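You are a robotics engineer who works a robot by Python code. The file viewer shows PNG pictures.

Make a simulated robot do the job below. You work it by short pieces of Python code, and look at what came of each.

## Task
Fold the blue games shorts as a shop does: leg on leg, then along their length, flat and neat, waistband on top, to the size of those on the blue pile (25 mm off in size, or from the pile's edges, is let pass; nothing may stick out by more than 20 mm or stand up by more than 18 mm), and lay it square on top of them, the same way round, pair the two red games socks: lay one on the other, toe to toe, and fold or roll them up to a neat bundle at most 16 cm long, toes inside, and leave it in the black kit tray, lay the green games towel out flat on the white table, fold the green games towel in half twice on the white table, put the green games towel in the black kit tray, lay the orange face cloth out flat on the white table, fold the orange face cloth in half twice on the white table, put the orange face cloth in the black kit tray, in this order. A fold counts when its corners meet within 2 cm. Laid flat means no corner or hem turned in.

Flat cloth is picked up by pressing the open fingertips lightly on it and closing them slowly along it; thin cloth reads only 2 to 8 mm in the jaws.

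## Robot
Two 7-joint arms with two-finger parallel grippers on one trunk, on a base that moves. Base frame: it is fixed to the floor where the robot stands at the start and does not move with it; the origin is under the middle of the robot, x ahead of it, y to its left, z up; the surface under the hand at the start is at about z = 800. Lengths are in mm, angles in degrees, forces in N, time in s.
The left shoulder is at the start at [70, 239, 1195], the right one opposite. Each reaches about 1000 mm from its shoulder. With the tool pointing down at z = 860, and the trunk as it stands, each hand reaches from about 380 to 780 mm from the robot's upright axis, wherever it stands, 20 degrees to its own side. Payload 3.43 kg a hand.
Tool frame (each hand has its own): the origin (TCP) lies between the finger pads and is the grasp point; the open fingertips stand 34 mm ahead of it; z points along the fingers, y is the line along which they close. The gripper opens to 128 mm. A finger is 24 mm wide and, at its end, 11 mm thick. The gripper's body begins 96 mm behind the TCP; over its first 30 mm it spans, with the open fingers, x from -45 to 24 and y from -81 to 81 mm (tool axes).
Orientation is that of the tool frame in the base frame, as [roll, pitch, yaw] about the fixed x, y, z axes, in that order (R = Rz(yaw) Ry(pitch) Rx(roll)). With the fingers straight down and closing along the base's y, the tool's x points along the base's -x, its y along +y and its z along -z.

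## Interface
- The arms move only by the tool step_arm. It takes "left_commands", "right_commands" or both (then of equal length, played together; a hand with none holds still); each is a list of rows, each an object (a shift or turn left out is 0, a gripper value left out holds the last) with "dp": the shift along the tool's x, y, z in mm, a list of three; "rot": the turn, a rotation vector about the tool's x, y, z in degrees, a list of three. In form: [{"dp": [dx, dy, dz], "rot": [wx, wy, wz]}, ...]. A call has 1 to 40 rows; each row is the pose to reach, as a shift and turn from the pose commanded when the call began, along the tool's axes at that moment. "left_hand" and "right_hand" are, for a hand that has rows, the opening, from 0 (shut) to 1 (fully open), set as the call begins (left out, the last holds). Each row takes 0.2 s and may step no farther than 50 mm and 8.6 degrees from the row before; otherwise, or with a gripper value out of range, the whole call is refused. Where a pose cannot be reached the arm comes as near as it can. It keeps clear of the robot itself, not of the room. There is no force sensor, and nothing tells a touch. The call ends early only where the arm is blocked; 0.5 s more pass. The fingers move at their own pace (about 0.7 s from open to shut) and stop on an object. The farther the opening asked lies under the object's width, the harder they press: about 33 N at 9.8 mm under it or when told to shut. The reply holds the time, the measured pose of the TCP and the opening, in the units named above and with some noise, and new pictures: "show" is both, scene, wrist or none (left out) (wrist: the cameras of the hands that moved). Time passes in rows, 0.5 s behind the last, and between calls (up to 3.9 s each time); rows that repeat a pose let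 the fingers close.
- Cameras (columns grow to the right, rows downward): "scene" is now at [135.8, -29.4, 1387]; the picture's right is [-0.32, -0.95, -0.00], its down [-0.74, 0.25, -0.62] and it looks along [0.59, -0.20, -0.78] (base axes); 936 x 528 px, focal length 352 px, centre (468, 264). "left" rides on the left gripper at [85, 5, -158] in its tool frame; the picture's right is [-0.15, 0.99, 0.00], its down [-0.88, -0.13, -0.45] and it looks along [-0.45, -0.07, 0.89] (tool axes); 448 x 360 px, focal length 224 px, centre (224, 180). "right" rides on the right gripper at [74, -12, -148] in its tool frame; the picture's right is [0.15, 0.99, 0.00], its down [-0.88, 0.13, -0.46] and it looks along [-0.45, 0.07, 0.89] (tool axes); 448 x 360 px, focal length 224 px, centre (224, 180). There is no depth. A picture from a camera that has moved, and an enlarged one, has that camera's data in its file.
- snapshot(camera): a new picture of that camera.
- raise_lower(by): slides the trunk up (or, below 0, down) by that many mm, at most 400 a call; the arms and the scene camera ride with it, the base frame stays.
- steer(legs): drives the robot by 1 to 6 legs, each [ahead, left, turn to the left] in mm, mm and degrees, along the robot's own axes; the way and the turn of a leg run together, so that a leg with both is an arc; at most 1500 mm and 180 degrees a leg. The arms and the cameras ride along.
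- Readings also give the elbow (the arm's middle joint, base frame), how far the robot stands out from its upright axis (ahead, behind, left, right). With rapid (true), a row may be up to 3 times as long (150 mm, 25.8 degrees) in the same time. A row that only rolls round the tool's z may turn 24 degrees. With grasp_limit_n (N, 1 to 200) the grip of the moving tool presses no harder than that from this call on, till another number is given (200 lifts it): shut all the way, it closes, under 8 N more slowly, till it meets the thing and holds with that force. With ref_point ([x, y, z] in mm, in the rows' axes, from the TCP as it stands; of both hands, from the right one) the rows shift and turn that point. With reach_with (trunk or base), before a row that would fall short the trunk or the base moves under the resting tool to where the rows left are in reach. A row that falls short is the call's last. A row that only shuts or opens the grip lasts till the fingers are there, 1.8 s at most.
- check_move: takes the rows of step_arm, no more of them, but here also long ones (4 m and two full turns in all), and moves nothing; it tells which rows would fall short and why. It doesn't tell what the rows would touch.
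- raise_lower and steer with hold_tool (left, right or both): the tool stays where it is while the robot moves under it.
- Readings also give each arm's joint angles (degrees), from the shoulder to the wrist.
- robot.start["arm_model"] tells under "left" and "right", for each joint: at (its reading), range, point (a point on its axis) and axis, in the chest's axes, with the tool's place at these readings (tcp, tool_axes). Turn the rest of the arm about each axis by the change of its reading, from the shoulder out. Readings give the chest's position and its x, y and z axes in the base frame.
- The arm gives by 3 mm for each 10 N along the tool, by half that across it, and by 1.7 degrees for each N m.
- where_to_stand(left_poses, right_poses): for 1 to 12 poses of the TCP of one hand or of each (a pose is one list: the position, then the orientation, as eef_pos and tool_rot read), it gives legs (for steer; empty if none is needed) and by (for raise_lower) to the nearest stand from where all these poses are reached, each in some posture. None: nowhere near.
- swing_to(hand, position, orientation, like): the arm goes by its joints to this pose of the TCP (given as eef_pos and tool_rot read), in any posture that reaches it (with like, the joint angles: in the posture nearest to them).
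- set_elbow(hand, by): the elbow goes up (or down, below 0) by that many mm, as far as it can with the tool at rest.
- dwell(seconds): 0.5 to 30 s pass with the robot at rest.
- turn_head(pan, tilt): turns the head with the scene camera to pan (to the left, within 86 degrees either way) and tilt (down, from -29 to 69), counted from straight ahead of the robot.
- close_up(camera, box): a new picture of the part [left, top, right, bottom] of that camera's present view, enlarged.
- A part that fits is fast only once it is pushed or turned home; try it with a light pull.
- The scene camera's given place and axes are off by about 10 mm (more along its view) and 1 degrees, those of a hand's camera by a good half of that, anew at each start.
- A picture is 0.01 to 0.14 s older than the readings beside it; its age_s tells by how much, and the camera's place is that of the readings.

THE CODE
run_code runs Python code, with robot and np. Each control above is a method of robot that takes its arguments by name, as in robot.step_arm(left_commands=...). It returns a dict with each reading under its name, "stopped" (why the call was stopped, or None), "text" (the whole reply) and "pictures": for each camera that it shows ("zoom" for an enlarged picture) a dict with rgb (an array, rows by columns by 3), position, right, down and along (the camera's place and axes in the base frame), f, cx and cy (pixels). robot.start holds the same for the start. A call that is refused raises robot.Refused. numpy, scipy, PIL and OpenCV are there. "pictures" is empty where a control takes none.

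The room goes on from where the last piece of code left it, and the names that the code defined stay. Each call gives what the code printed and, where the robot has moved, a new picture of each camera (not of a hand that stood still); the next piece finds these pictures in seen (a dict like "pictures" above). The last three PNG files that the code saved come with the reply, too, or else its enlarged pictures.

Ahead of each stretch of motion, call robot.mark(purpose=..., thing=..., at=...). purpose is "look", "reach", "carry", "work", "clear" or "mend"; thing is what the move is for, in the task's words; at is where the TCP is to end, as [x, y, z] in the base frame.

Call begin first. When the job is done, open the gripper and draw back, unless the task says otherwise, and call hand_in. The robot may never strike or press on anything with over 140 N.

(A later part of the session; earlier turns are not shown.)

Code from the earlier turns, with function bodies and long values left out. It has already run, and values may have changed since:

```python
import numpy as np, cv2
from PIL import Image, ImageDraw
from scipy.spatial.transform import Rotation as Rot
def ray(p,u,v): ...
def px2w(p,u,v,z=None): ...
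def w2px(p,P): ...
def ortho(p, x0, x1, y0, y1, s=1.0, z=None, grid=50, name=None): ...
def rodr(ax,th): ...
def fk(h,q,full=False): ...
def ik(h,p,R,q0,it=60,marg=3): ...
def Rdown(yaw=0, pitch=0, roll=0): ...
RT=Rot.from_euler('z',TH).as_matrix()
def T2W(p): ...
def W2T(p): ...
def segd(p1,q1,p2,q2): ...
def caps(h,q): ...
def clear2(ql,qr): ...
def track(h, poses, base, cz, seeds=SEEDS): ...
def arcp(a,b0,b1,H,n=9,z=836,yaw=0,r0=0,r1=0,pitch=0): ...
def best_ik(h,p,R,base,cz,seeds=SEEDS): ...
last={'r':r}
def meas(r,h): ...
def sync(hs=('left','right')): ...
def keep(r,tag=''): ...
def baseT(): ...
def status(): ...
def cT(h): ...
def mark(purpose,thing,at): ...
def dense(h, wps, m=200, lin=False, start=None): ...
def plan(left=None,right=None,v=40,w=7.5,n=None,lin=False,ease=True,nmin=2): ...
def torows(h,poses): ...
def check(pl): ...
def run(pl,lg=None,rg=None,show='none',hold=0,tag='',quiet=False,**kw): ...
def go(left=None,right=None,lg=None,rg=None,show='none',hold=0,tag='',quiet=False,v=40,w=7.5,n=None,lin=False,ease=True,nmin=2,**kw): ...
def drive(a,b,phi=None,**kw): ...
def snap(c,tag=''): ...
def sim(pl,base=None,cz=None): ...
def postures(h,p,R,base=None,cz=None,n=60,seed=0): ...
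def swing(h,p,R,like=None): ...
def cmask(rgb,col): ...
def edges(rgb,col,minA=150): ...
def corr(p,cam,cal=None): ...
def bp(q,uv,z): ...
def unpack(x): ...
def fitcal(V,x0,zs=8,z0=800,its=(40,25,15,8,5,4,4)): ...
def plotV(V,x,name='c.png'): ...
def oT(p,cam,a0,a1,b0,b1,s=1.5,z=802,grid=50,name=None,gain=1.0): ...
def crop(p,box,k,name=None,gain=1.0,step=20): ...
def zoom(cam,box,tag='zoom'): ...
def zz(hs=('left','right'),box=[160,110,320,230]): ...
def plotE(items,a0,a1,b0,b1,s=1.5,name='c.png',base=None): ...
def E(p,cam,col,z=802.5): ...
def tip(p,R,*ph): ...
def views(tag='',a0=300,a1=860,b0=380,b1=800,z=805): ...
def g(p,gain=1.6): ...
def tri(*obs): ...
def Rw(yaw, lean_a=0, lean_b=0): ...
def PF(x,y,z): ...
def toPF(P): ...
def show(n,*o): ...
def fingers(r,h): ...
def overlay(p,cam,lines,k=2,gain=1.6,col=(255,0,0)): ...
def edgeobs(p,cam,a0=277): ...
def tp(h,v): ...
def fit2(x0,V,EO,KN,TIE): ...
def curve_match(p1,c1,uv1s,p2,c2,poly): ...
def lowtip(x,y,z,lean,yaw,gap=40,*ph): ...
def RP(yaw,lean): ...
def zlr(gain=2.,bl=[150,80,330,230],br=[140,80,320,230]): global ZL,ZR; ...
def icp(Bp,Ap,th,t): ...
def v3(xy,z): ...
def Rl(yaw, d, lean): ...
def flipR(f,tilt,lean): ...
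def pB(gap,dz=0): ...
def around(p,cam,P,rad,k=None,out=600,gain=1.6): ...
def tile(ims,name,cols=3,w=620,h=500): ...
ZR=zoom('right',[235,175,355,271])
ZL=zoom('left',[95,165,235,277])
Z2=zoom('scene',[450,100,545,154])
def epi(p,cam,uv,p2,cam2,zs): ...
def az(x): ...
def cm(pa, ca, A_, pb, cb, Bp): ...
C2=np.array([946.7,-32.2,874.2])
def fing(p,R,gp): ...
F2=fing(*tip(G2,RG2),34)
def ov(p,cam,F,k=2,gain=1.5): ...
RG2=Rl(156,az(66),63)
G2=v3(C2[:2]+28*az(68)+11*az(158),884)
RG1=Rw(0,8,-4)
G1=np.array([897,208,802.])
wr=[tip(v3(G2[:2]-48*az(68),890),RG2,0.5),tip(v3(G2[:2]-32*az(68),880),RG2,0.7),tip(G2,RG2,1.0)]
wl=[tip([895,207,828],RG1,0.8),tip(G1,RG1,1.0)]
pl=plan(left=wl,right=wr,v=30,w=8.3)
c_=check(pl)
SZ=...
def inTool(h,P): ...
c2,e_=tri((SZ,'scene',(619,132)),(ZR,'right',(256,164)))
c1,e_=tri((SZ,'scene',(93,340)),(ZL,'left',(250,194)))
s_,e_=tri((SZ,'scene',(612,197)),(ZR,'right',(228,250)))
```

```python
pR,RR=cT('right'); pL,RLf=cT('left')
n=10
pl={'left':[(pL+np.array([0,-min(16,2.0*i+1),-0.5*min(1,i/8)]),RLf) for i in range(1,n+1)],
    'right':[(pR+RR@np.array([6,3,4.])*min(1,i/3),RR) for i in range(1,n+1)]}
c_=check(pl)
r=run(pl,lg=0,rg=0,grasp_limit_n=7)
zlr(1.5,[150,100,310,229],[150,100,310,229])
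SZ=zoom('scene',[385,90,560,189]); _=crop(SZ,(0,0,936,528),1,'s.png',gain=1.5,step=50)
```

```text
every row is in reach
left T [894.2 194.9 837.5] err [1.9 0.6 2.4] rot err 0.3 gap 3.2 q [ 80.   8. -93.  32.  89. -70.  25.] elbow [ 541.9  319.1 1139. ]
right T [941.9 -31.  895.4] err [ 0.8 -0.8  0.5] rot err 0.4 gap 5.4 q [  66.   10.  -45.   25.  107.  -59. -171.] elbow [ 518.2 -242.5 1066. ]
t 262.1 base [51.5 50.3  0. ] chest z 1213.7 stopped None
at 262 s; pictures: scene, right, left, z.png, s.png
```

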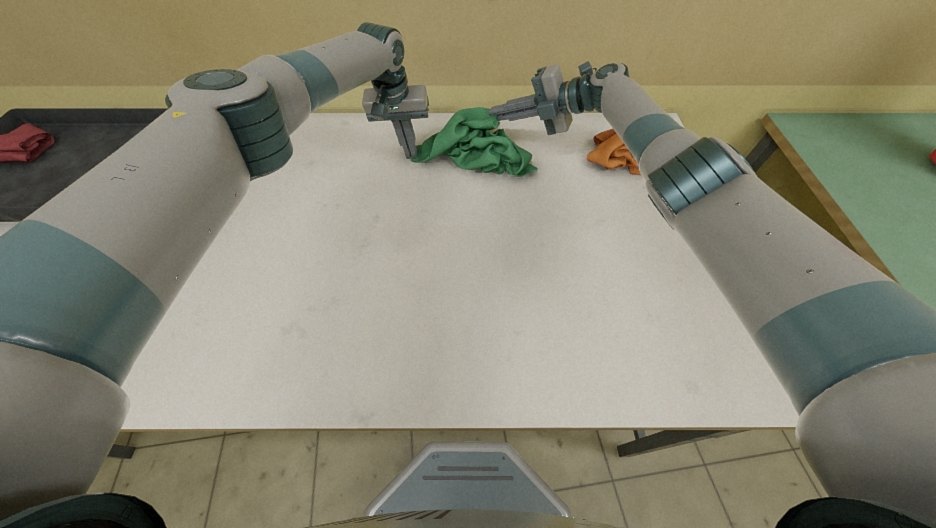

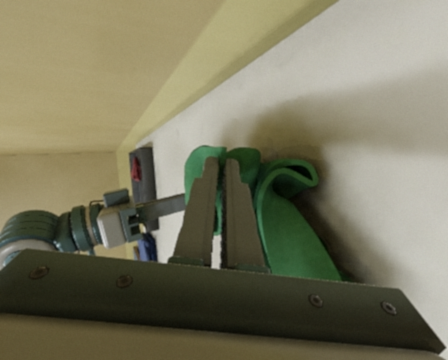

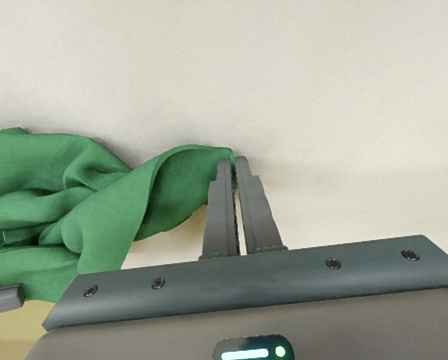

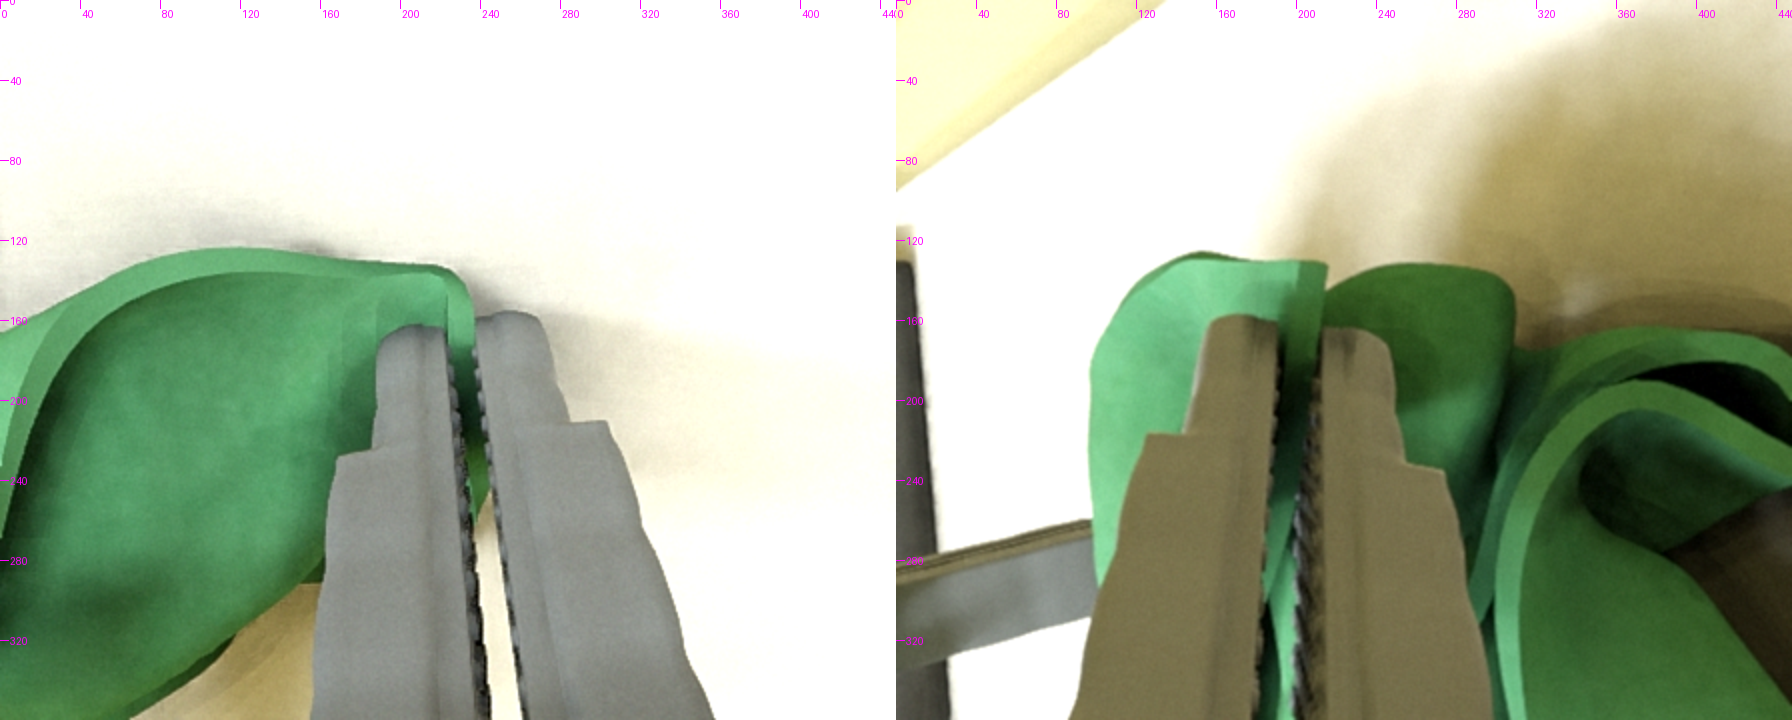

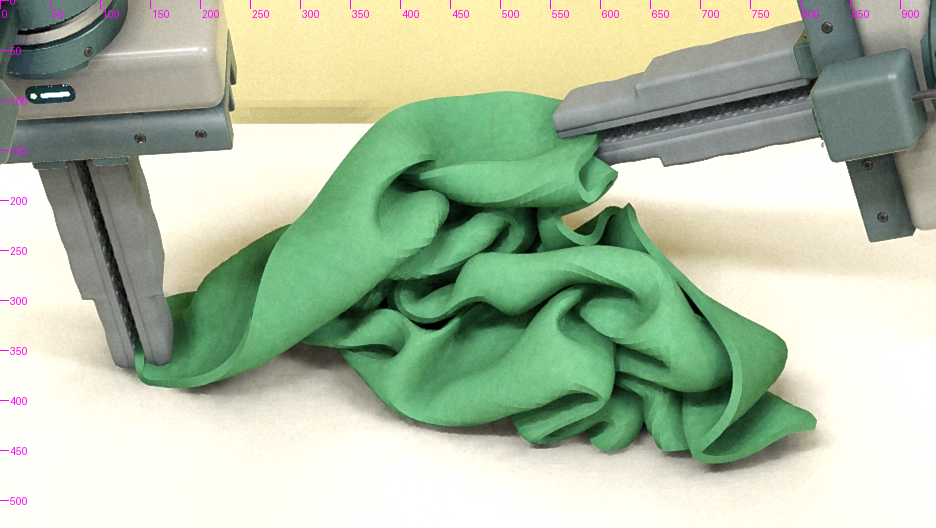

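```python
ZR=zoom('right',[195,140,270,200]); ZR2=zoom('right',[185,185,260,245])
Image.fromarray(np.hstack([crop(ZR,(0,0,448,360),2,gain=2.2,step=40),crop(ZR2,(0,0,448,360),2,gain=2.2,step=40)])).save('z.png')
Z2=zoom('scene',[465,100,535,140]); _=crop(Z2,(0,0,936,528),1,'s.png',gain=1.6,step=50)
ZL=zoom('left',[0,230,130,334]); _=crop(ZL,(0,0,448,360),2,'l.png',gain=1.6,step=40)
```

```text
at 262 s; pictures: z.png, s.png, l.png
```

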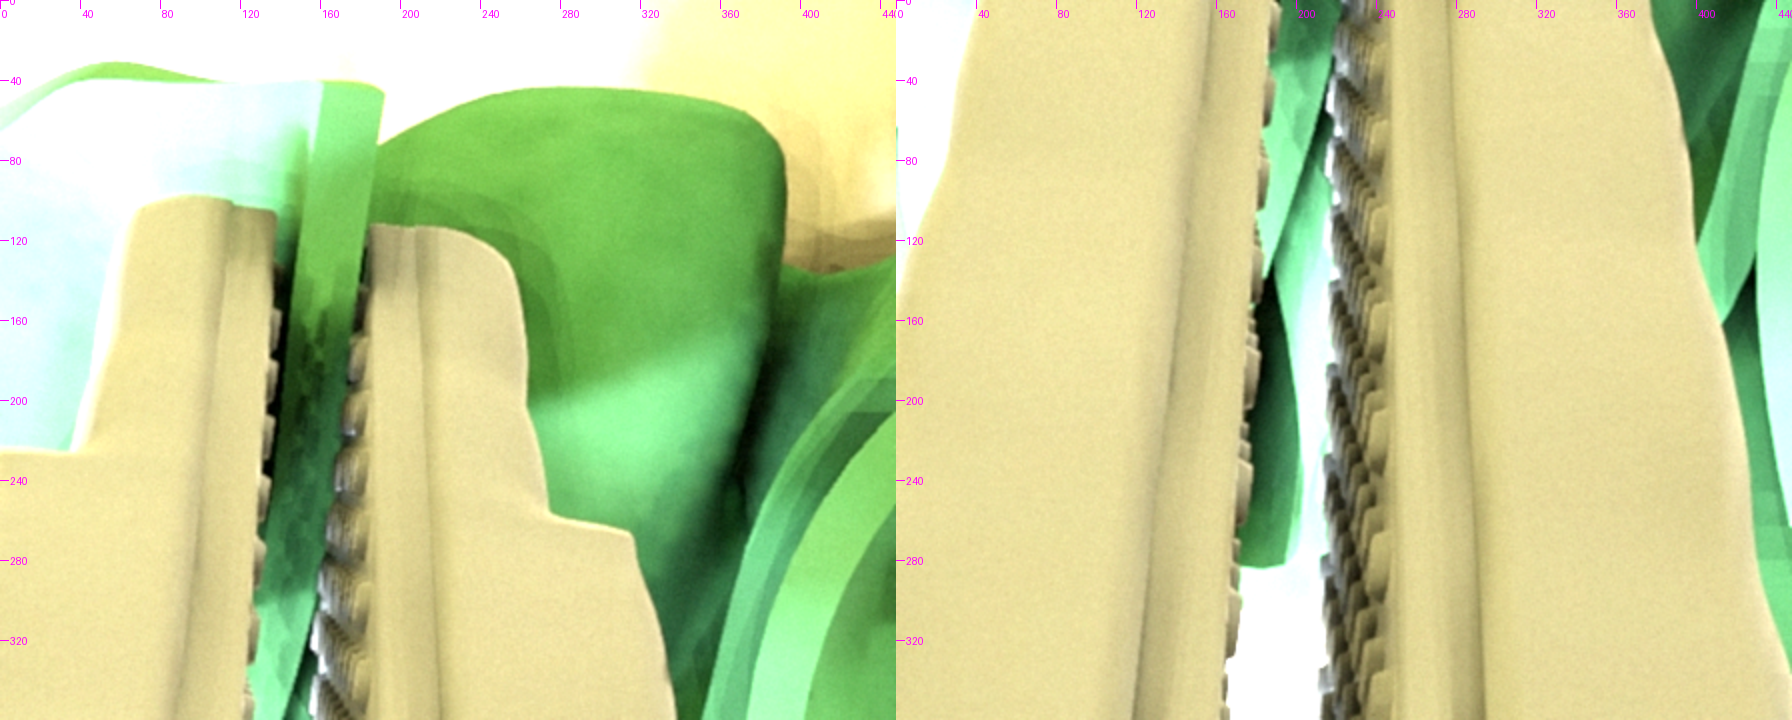

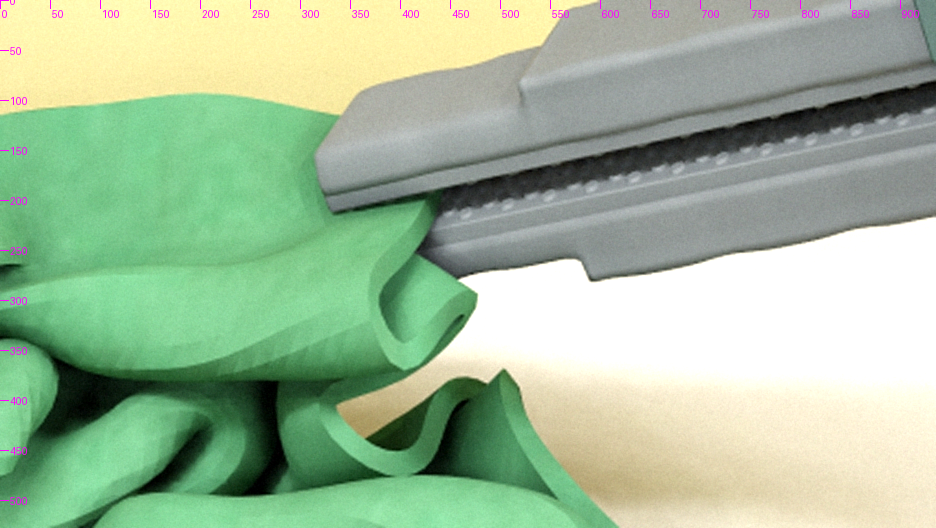

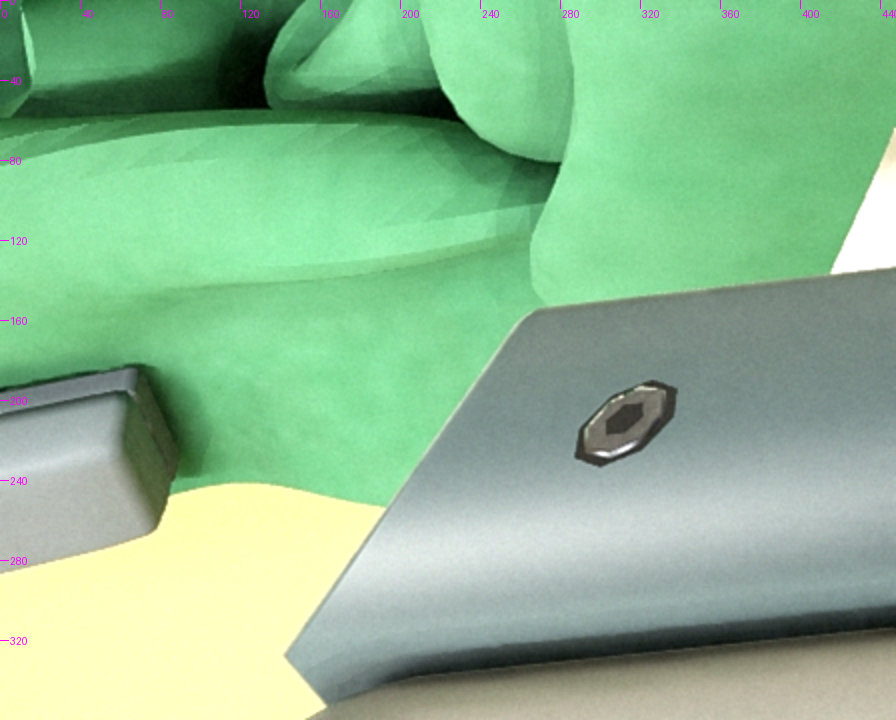

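```python
def Rin(side,azim,lean,roll):
    # fingers leaning toward azim; roll 0: closing direction in the lean plane with the camera toward the robot, 90: camera on top, 180: camera away from the robot
    yaw=(azim+90+roll) if side=='left' else (azim-90-roll)
    return Rl(yaw,az(azim),lean)
def trk(h,wps,base=None,cz=1213,q0=None,start=None,n=40,pr=True):
    base=baseT() if base is None else base
    f=dense(h,wps,start=start); P,R=f(np.linspace(0,1,n+1))
    q0=last['r'][h+'_joint angles'] if q0 is None else q0
    e_,qs=track(h,list(zip(P,R)),base,cz,[q0]); qs=np.array(qs)
    if pr: print(h,'err %.1f'%e_,'n',len(qs)); print(np.round(qs[::max(1,n//8)]))
    return e_,qs
for cz in (1213,1400):
    wr=[tip([780,-60,1100],Rin('right',66,55,180)),tip([420,-85,1330],Rin('right',70,55,170)),tip([560,-85,1130],Rin('right',72,52,175)),tip([790,-85,822],Rin('right',75,50,180))]
    wl=[tip([760,175,1080],Rin('left',-80,35,40)),tip([420,170,1330],Rin('left',-85,55,90)),tip([560,170,1130],Rin('left',-90,52,130)),tip([790,170,822],Rin('left',-95,50,180))]
    trk('right',wr,cz=cz); trk('left',wl,cz=cz)
```

```text
right err 5.6 n 41
[[  64.    8.  -29.   25.   90.  -62. -169.]
 [  58.   25.  -33.   74.   84.  -71. -130.]
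 [  61.   35.  -30.  100.   87.  -80. -108.]
 [  70.   44.  -22.  125.  101.  -87.  -86.]
 [  85.   47.  -16.  134.  117.  -90.  -71.]
 [  70.   48.  -16.  135.  110.  -88.  -80.]
 [  48.   44.  -21.  125.   93.  -84. -104.]
 [  41.   37.  -27.  104.   85.  -78. -125.]
 [  44.   27.  -32.   71.   83.  -74. -150.]]
left err 0.5 n 41
[[  79.    6.  -93.   26.   89.  -70.   21.]
 [  87.   24.  -85.   58.  100.  -79.   59.]
 [  91.   39.  -77.   84.  111.  -75.   96.]
 [ 101.   52.  -72.  109.  124.  -73.  132.]
 [ 113.   62.  -66.  126.  137.  -66.  164.]
 [ 129.   65.  -99.  127.  143.  -53.  169.]
 [ 113.   57. -112.  114.  141.  -45.  169.]
 [  97.   45. -115.   90.  149.  -47.  168.]
 [  80.   26. -113.   47.  159.  -63.  168.]]
right err 61.6 n 1
[[  53.    7.  -36.   26.   90.  -44. -169.]]
left err 42.0 n 1
[[ 64.  -3. -95.   5.  95. -52.   8.]]
at 262 s; pictures: none, as the robot has not moved
```

```python
r=run({'left':[cT('left')]*2,'right':[cT('right')]*2},lg=0,rg=0,grasp_limit_n=25)
ZR=zoom('right',[195,140,270,200]); ZR2=zoom('right',[160,120,320,249])
Image.fromarray(np.hstack([crop(ZR,(0,0,448,360),2,gain=1.8,step=40),crop(ZR2,(0,0,448,360),2,gain=1.8,step=40)])).save('z.png')
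Z2=zoom('scene',[465,100,535,140]); _=crop(Z2,(0,0,936,528),1,'s.png',gain=1.6,step=50)
```

```text
left T [893.9 194.9 837.7] err [1.7 0.6 2.6] rot err 0.4 gap 2.7 q [ 80.   9. -93.  34.  88. -70.  26.] elbow [ 542.6  324.9 1139. ]
right T [941.5 -31.  894.8] err [ 0.5 -0.8 -0.1] rot err 0.4 gap 4.3 q [  66.   11.  -45.   26.  107.  -59. -171.] elbow [ 516.8 -244.3 1063. ]
t 262.9 base [51.5 50.3  0. ] chest z 1213.7 stopped None
at 263 s; pictures: scene, z.png, s.png
```

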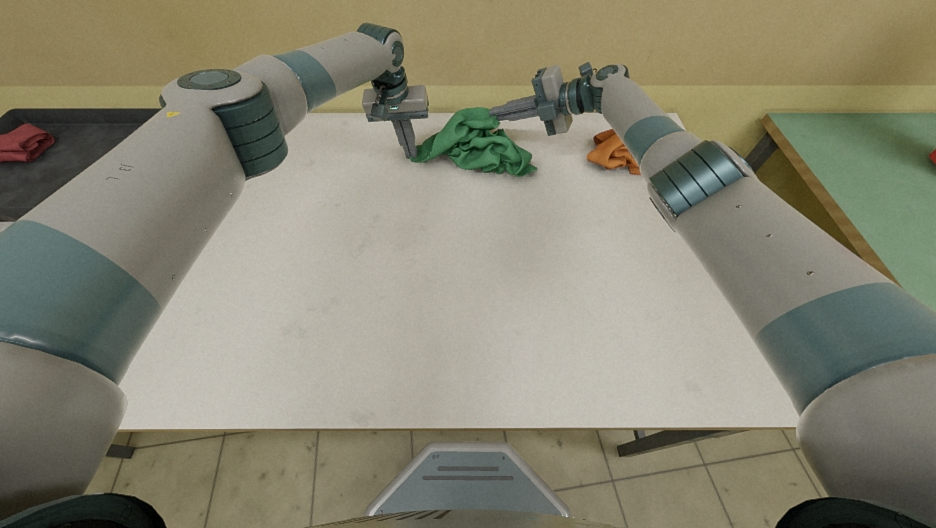

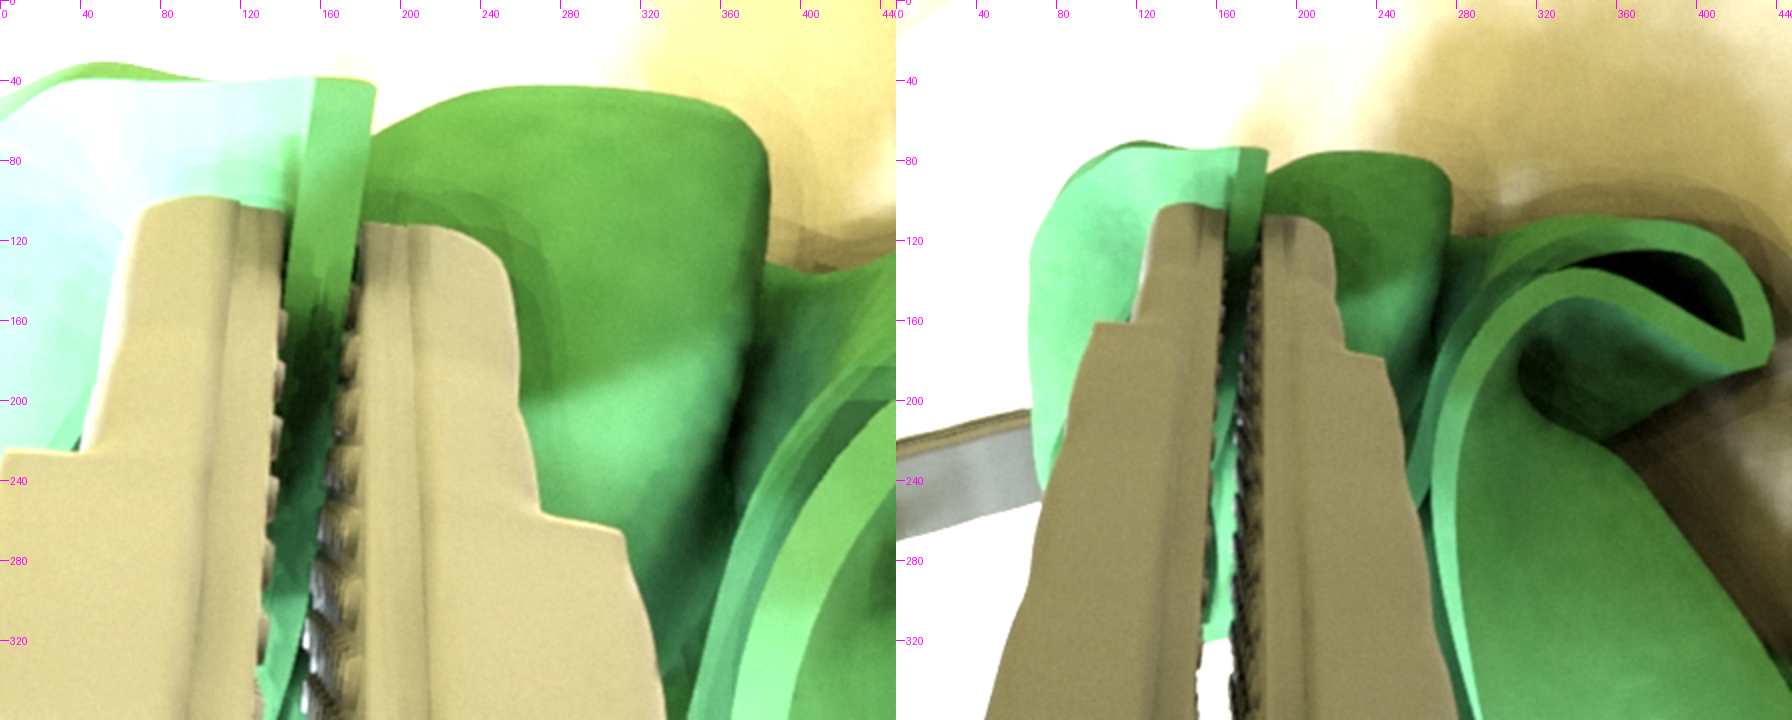

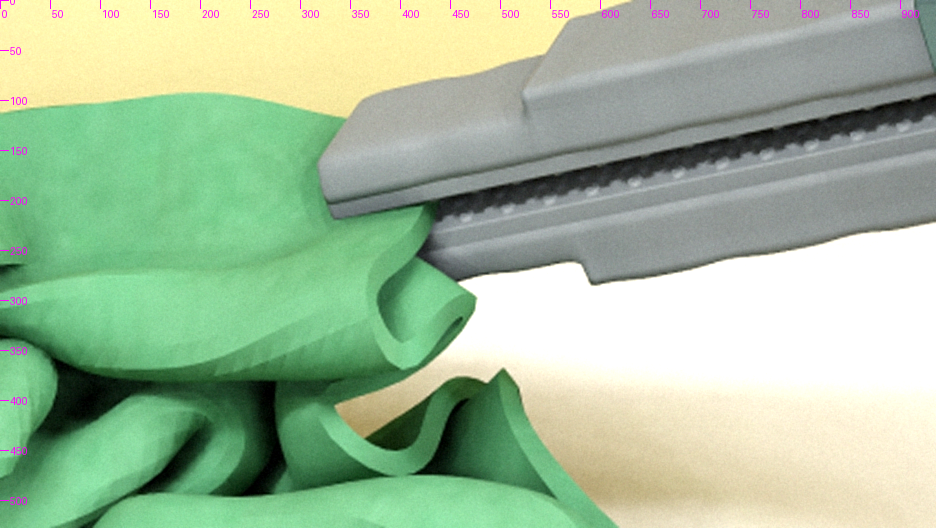

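```python
wr=[tip([925,-20,935],Rin('right',66,60,180)),tip([870,-45,1010],Rin('right',66,57,180))]
wl=[tip([892,188,860],Rin('left',-75,10,-8)),tip([850,185,1000],Rin('left',-72,32,5))]
pl=plan(left=wl,right=wr,v=30,w=7); print(len(pl['left'])); sim(pl); c_=check(pl)
if 'every row' in c_['text']:
    mark('work','green games towel (lay it out flat)',[880,170,860])
    r=run(pl)
    zlr(1.5,[60,60,380,317],[100,60,420,317])
    SZ=zoom('scene',[340,30,620,188]); _=crop(SZ,(0,0,936,528),1,'s.png',gain=1.5,step=50)
```

```text
9
left ik err 46.8 q end [ 90.   4. -77.   5. 107. -92.  21.]
right ik err 3.1 q end [  60.   24.  -34.   70.   84.  -71. -132.]
clear [118.  324.1]
every row is in reach
left T [ 844.8  202.7 1029.6] err [0.3 0.6 0.8] rot err 0.1 gap 2.7 q [ 87.  31. -80.  66. 104. -71.  55.] elbow [ 504.7  483.2 1199. ]
right T [ 858.5  -72.1 1028.4] err [ 0.1 -1.1 -0.1] rot err 0.3 gap 4.3 q [  68.   32.  -54.   73.   99.  -59. -131.] elbow [ 473.2 -394.1 1084. ]
t 265.9 base [51.5 50.3  0. ] chest z 1210.3 stopped None
at 266 s; pictures: scene, right, left, z.png, s.png
```

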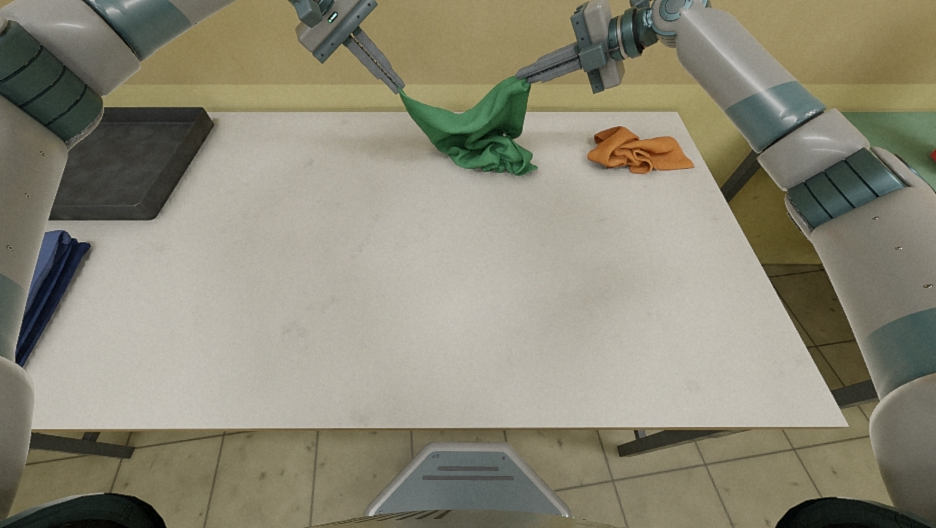

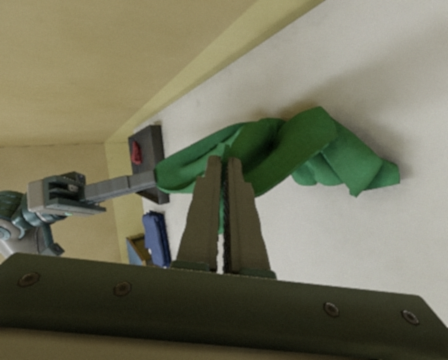

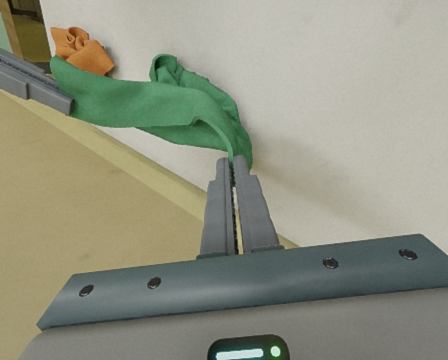

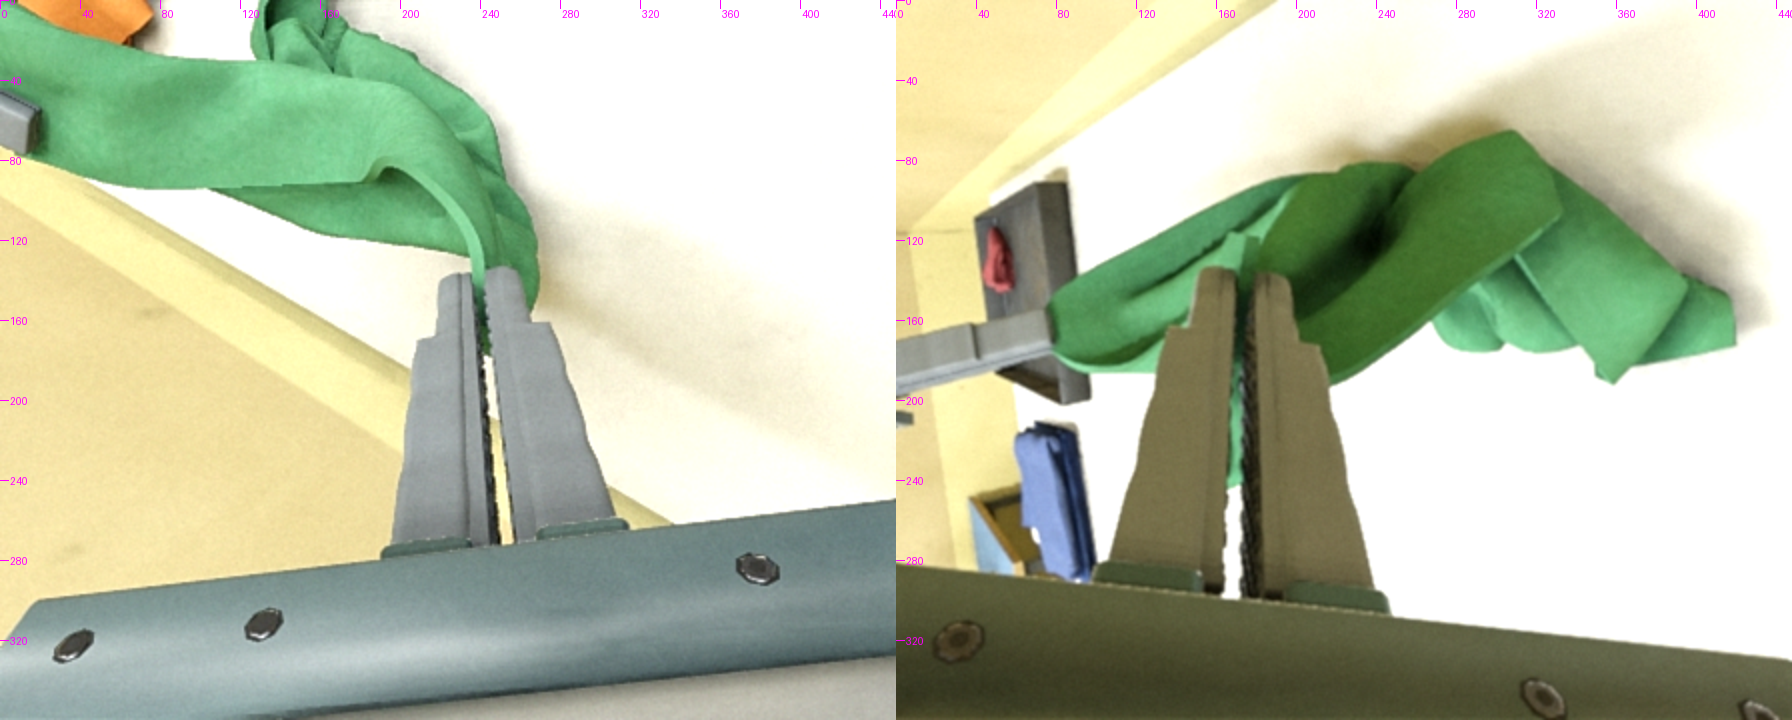

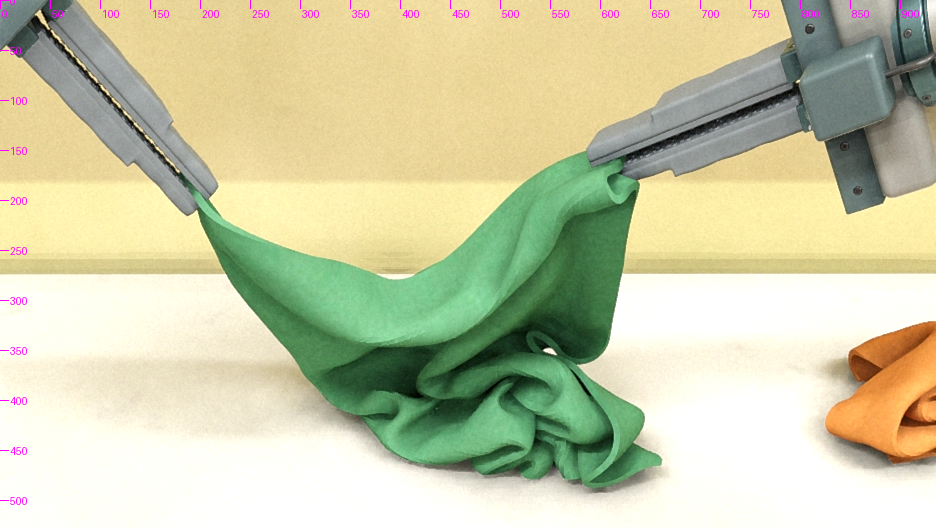

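```python
wl=[tip([835,165,1120],Rin('left',-74,34,35)),tip([820,115,1255],Rin('left',-76,35,65))]
wr=[tip([835,15,1008],Rin('right',66,70,-150))]
pl=plan(left=wl,right=wr,v=40,w=7.5); print(len(pl['left'])); sim(pl); c_=check(pl)
print([round(float(np.linalg.norm(a_[0]+34*a_[1][:,2]-b_[0]-34*b_[1][:,2]))) for a_,b_ in zip(pl['left'],pl['right'])])
if 'every row' in c_['text']:
    mark('mend','green games towel (second layer caught at the right corner)',pl['right'][-1][0])
    r=run(pl,quiet=True)
    RH=Rin('right',68,78,-90)
    p0=np.array([835,15,1008.]); R0=Rin('right',66,70,-150)
    pl=plan(right=[tip(p0-4*R0[:,2],R0,0.2),tip(p0-40*R0[:,2],Rin('right',66,72,-138),0.5),tip([800,-70,1020],RH,1.0)],v=30,w=8); sim(pl); c_=check(pl)
    r=run(pl,rg=40)
    zlr(1.5,[60,60,380,317],[60,30,380,287])
    SZ=zoom('scene',[340,10,620,168]); _=crop(SZ,(0,0,936,528),1,'s.png',gain=1.5,step=50)
```

```text
10
left ik err 0.4 q end [108.  20. -80.  52. 117. -86. 117.]
right ik err 0.5 q end [  59.   32.  -52.   81.  101.  -45. -102.]
clear [172.8 369.6]
every row is in reach
[229, 222, 214, 210, 212, 218, 229, 245, 261, 267]
right ik err 0.4 q end [ 53.  42. -48.  84. 122. -44. -61.]
clear [209.7 375. ]
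every row is in reach
left T [ 815.   133.1 1283.4] err [-0.3 -0.8  0.5] rot err 0.3 gap 2.7 q [108.  22. -79.  56. 116. -85. 119.] elbow [ 507.9  422.2 1344. ]
right T [ 787.5 -102.3 1027.5] err [-0.  -1.5  0.4] rot err 0.2 gap 39.7 q [ 53.  43. -49.  86. 122. -44. -60.] elbow [ 395.1 -461.9 1031. ]
t 272.3 base [51.5 50.3  0. ] chest z 1212.6 stopped None
at 273 s; pictures: scene, right, left, z.png, s.png
```

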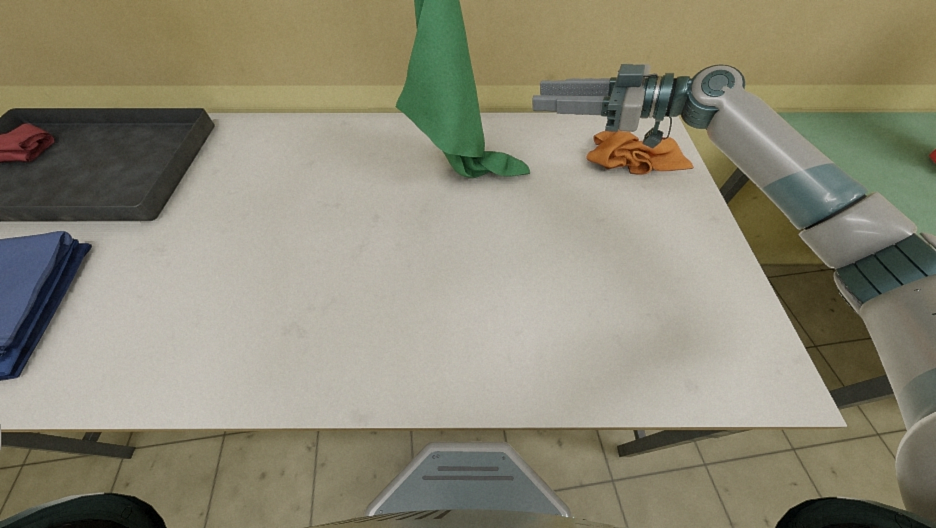

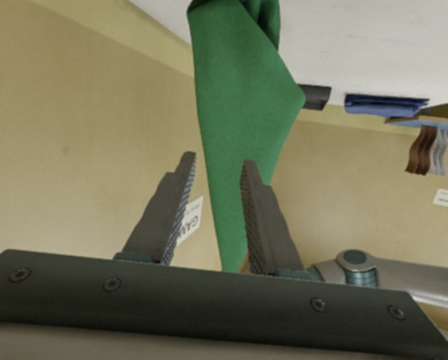

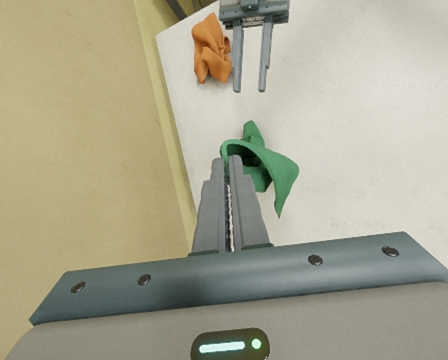

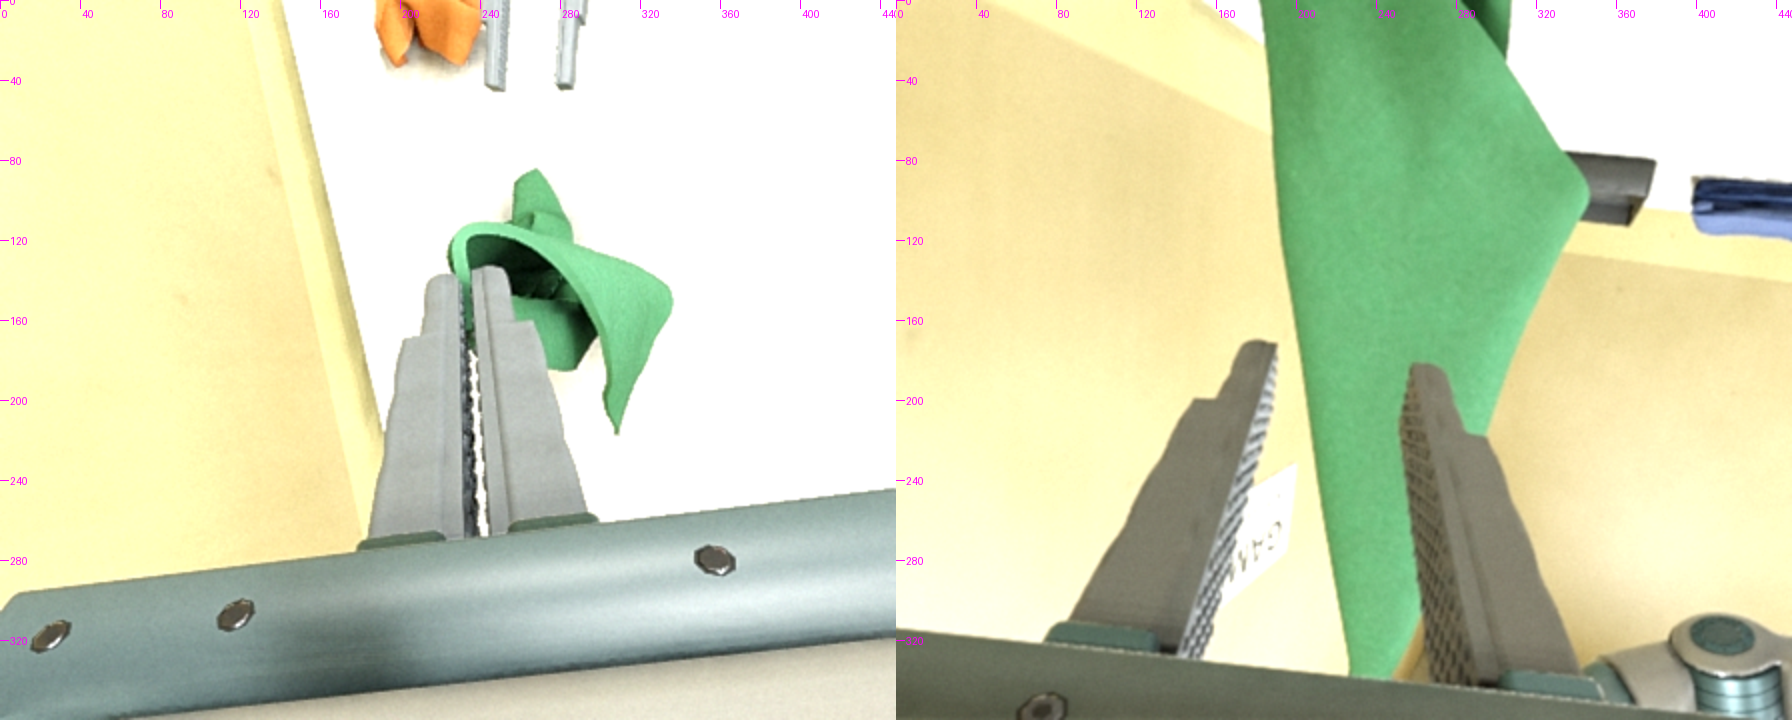

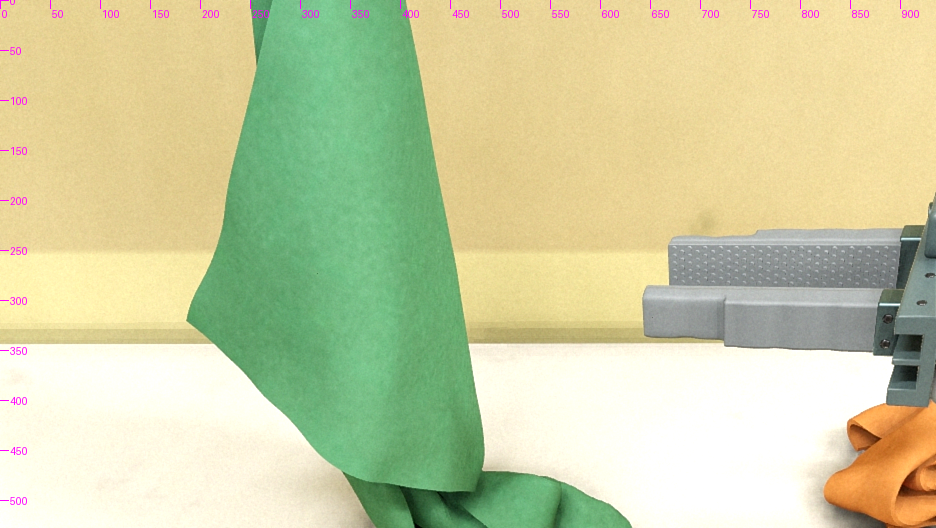

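```python
c2,e_=tri((SZ,'scene',(187,320)),(ZL,'left',(308,217))); print('C2',c2,e_)
print('upper hem'); cm(SZ,'scene',[(200,285),(218,235),(228,175),(245,105),(265,20)],ZL,'left',[(308,217),(302,203),(301,180),(298,160),(288,137),(270,122)])
print('lower hem'); cm(SZ,'scene',[(215,345),(260,388),(300,428),(340,468)],ZL,'left',[(308,217),(312,198),(322,175),(336,152)])
pl_,Rl_=cT('left'); print(pl_+34*Rl_[:,2])
```

```text
C2 [810.4 188.  992.6] 1.9355965504902788
upper hem
(200, 285) [([810.0, 179.0, 1014.0], 0.0)]
(218, 235) [([809.0, 165.0, 1042.0], 0.0)]
(228, 175) [([803.0, 154.0, 1076.0], 0.1)]
(245, 105) [([796.0, 141.0, 1112.0], 0.1)]
(265, 20) [([790.0, 126.0, 1150.0], 0.0)]
lower hem
(215, 345) [([807.0, 176.0, 979.0], 0.1)]
(260, 388) [([793.0, 151.0, 961.0], 0.1)]
(300, 428) [([774.0, 128.0, 948.0], 0.1)]
(340, 468) [([749.0, 104.0, 940.0], 0.0)]
[ 820.  115. 1255.]
at 273 s; pictures: none, as the robot has not moved
```

```python
mark('mend','green games towel (bring the free corner to the right hand)',[815,133,1443])
r=keep(robot.raise_lower(by=160)); sync(); status()
S=snap('scene'); ZL=zoom('left',[130,60,370,253]); _=crop(ZL,(0,0,448,360),2,'z.png',gain=1.5,step=40)
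SZ=zoom('scene',[320,10,680,213]); _=crop(SZ,(0,0,936,528),1,'s.png',gain=1.5,step=50)
```

```text
left T [ 815.9  133.5 1442.4] err [0. 0. 0.] rot err 0.0 gap 2.7 q [108.  22. -80.  56. 116. -85. 119.] elbow [ 507.5  423.1 1504. ]
right T [ 788.1 -102.  1186.4] err [0. 0. 0.] rot err 0.0 gap 39.7 q [ 53.  43. -49.  86. 122. -43. -60.] elbow [ 395.1 -461.9 1191. ]
t 276.1 base [51.5 50.3  0. ] chest z 1372.0 stopped None
at 277 s; pictures: scene, right, left, z.png, s.png
```

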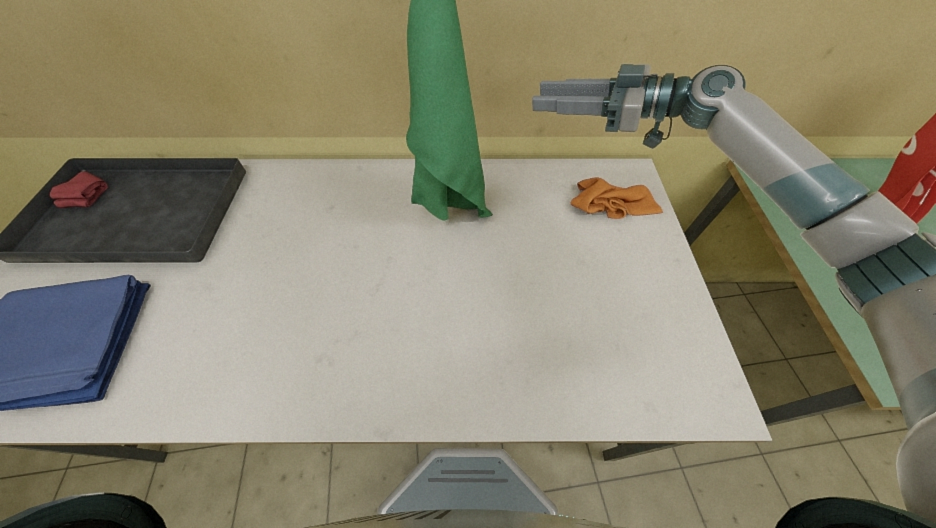

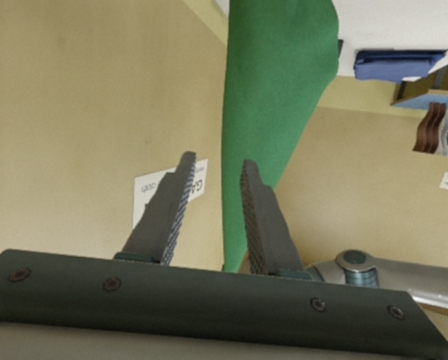

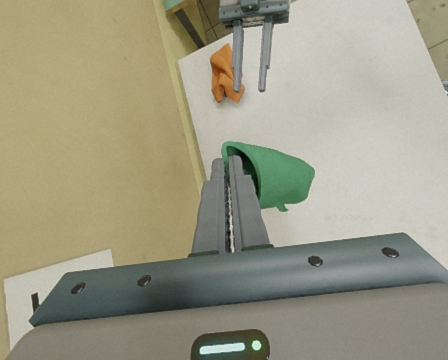

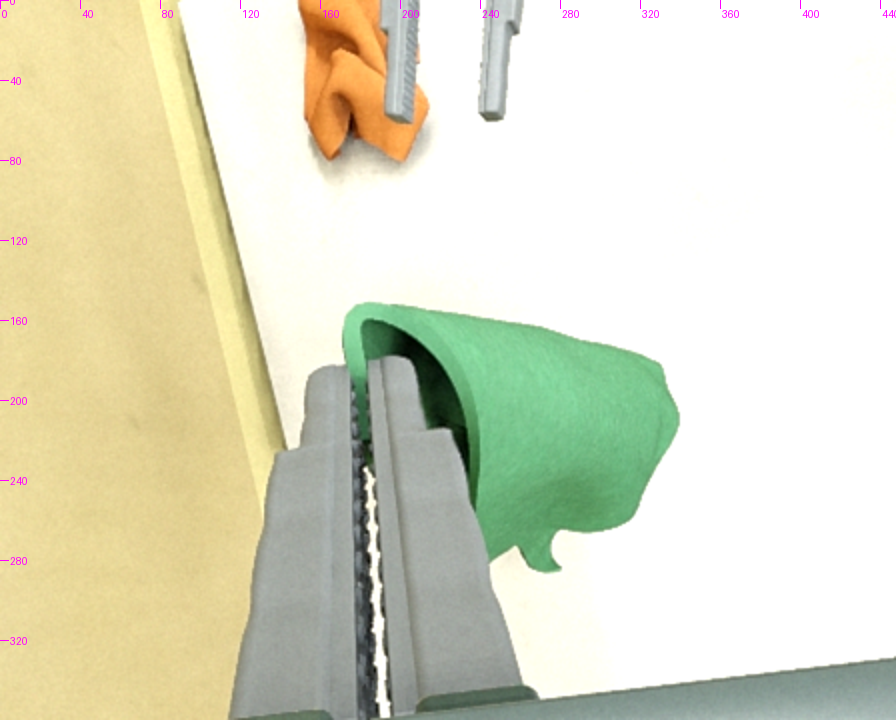

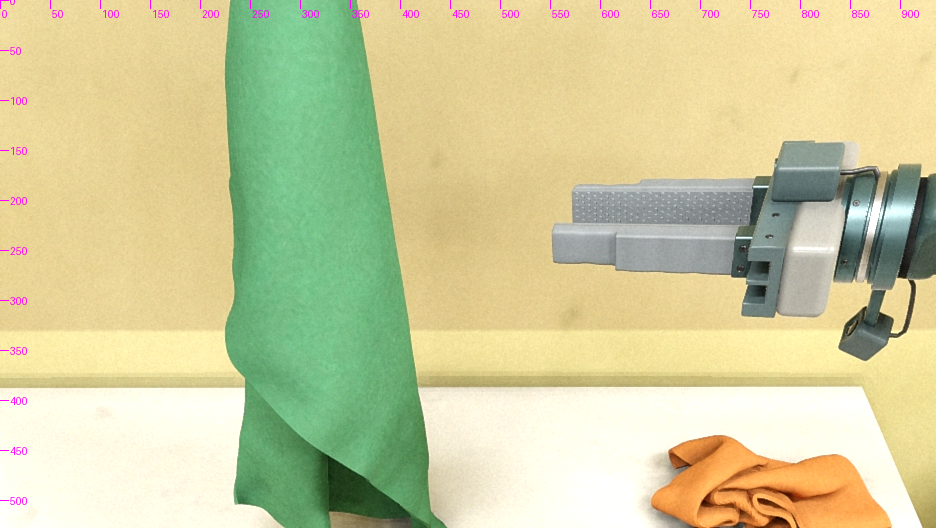

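```python
pl_,Rl_=cT('left'); TL=pl_+34*Rl_[:,2]; print(TL)
q=corr(ZL,'left')
def onsphere(q,uv,c,rad):
    d=q['along']+q['right']*((uv[0]-q['cx'])/q['f'])+q['down']*((uv[1]-q['cy'])/q['f']); d/=np.linalg.norm(d)
    o=q['position']-c; b=o@d; t=-b+np.sqrt(b*b-o@o+rad*rad); return q['position']+t*d
for uv,rad in [((235,285),272),((258,272),274),((315,258),290),((280,284),520)]: print(uv,onsphere(q,uv,TL,rad).round())
print('bottom',bp(corr(S,'scene'),np.array([[492,214.],[447,219],[412,203]]),803).round())
def Rz(x): return Rot.from_euler('z',x,degrees=True).as_matrix()
Rf=Rz(-130)@Rin('left',-76,22,65)
wl=[tip([760,150,1445],Rz(-50)@Rin('left',-76,27,65)),tip([680,150,1450],Rf)]
wr=[tip([590,-30,1175],Rin('right',52,88,-90))]
pl=plan(left=wl,right=wr,v=30,w=6.5); print(len(pl['left'])); sim(pl); c_=check(pl)
```

```text
[ 820.7  114.6 1414.6]
(235, 285) [ 857.  171. 1151.]
(258, 272) [ 829.  163. 1145.]
(315, 258) [ 767.  163. 1134.]
(280, 284) [833. 196. 901.]
bottom [[850. -13. 803.]
 [831. 111. 803.]
 [890. 212. 803.]]
23
left ik err 28.1 q end [ 133.   -3. -144.   44.  156. -112.  -25.]
right ik err 0.5 q end [ 14.  48. -32. 135.  44. -22.   8.]
clear [264.7 223.6]
left hand would fall short: row 8, 9, 10, 11, 12, 13, 14, 15, 16, 17, 18, 19, 20, 21, 22, 23 (row 8: joint 6 at its end (1 is at the shoulder); short by 4.0 mm and 4.0 degrees; the last pose is in reach with the trunk moved by 50.0 mm; with reach_with the robot looks for a place from which the rows are in reach)
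at 281 s; pictures: scene
```

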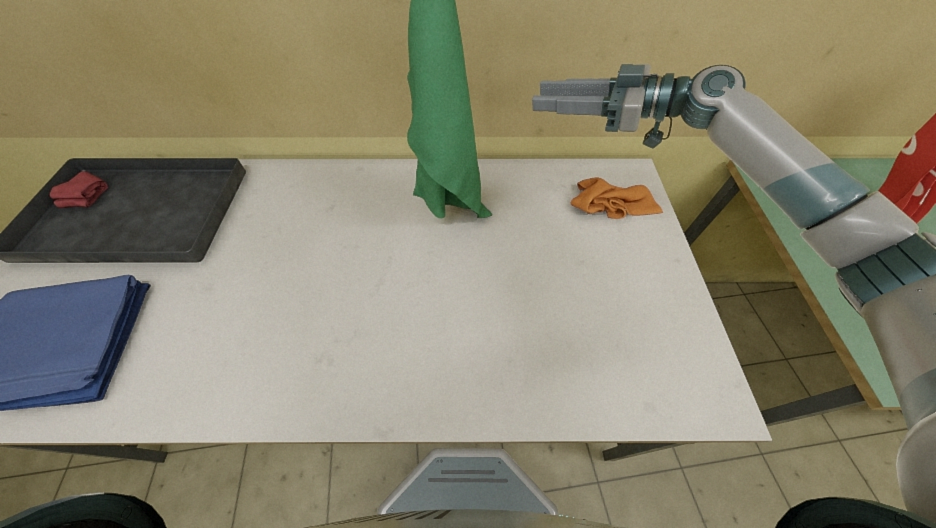

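```python
print({k:v for k,v in robot.start.items() if k not in('pictures','text','arm_model')}.keys())
print([l for l in robot.start['text'].split('\n') if 'trunk' in l.lower() or 'lift' in l.lower()][:5])
for cz in (1450,1500,1560):
  for ln in (15,25):
    wl=[tip([760,150,1440],Rz(-50)@Rin('left',-76,(35+ln)/2,65)),tip([660,150,1445],Rz(-130)@Rin('left',-76,ln,65))]
    p0,R0=cT('left'); q0=track('left',[(p0+np.array([0,0,(cz-1372)*(1-i/10)]),R0) for i in range(11)],baseT(),cz,[last['r']['left_joint angles']])[1][-1]
    e_,qs=trk('left',wl,cz=cz,q0=q0,pr=False); print(cz,ln,round(e_,1),qs[-1].round(),qs[:,5].min().round(),qs[:,3].min().round())
ZL=zoom('left',[130,60,370,253]); _=crop(ZL,(0,0,448,360),2,'z.png',gain=1.5,step=40)
```

```text
dict_keys(['stopped', 'time', 'left_eef_pos', 'left_tool_rot', 'left_finger_gap', 'left_joint angles', 'left_elbow', 'right_eef_pos', 'right_tool_rot', 'right_finger_gap', 'right_joint angles', 'right_elbow', 'trunk travel left (down, up)', 'robot x, y, heading', 'stands out', 'chest position', 'chest axes', 'head pan, tilt'])
['trunk travel left (down, up): [-675.0, 265.0]']
1450 15 0.5 [ 119.   13. -102.   66.  124. -111.    2.] -112.0 36.0
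1450 25 7.2 [ 129.   -1. -141.   53.  154. -108.  -20.] -112.0 26.0
1500 15 0.5 [ 110.   16.  -93.   71.  115. -112.    7.] -112.0 44.0
1500 25 0.5 [ 118.    7. -118.   59.  135. -110.   -6.] -112.0 36.0
1560 15 0.5 [ 101.   17.  -86.   76.  108. -112.   11.] -112.0 50.0
1560 25 0.5 [ 107.   11. -103.   64.  121. -112.    2.] -112.0 43.0
at 281 s; pictures: z.png
```

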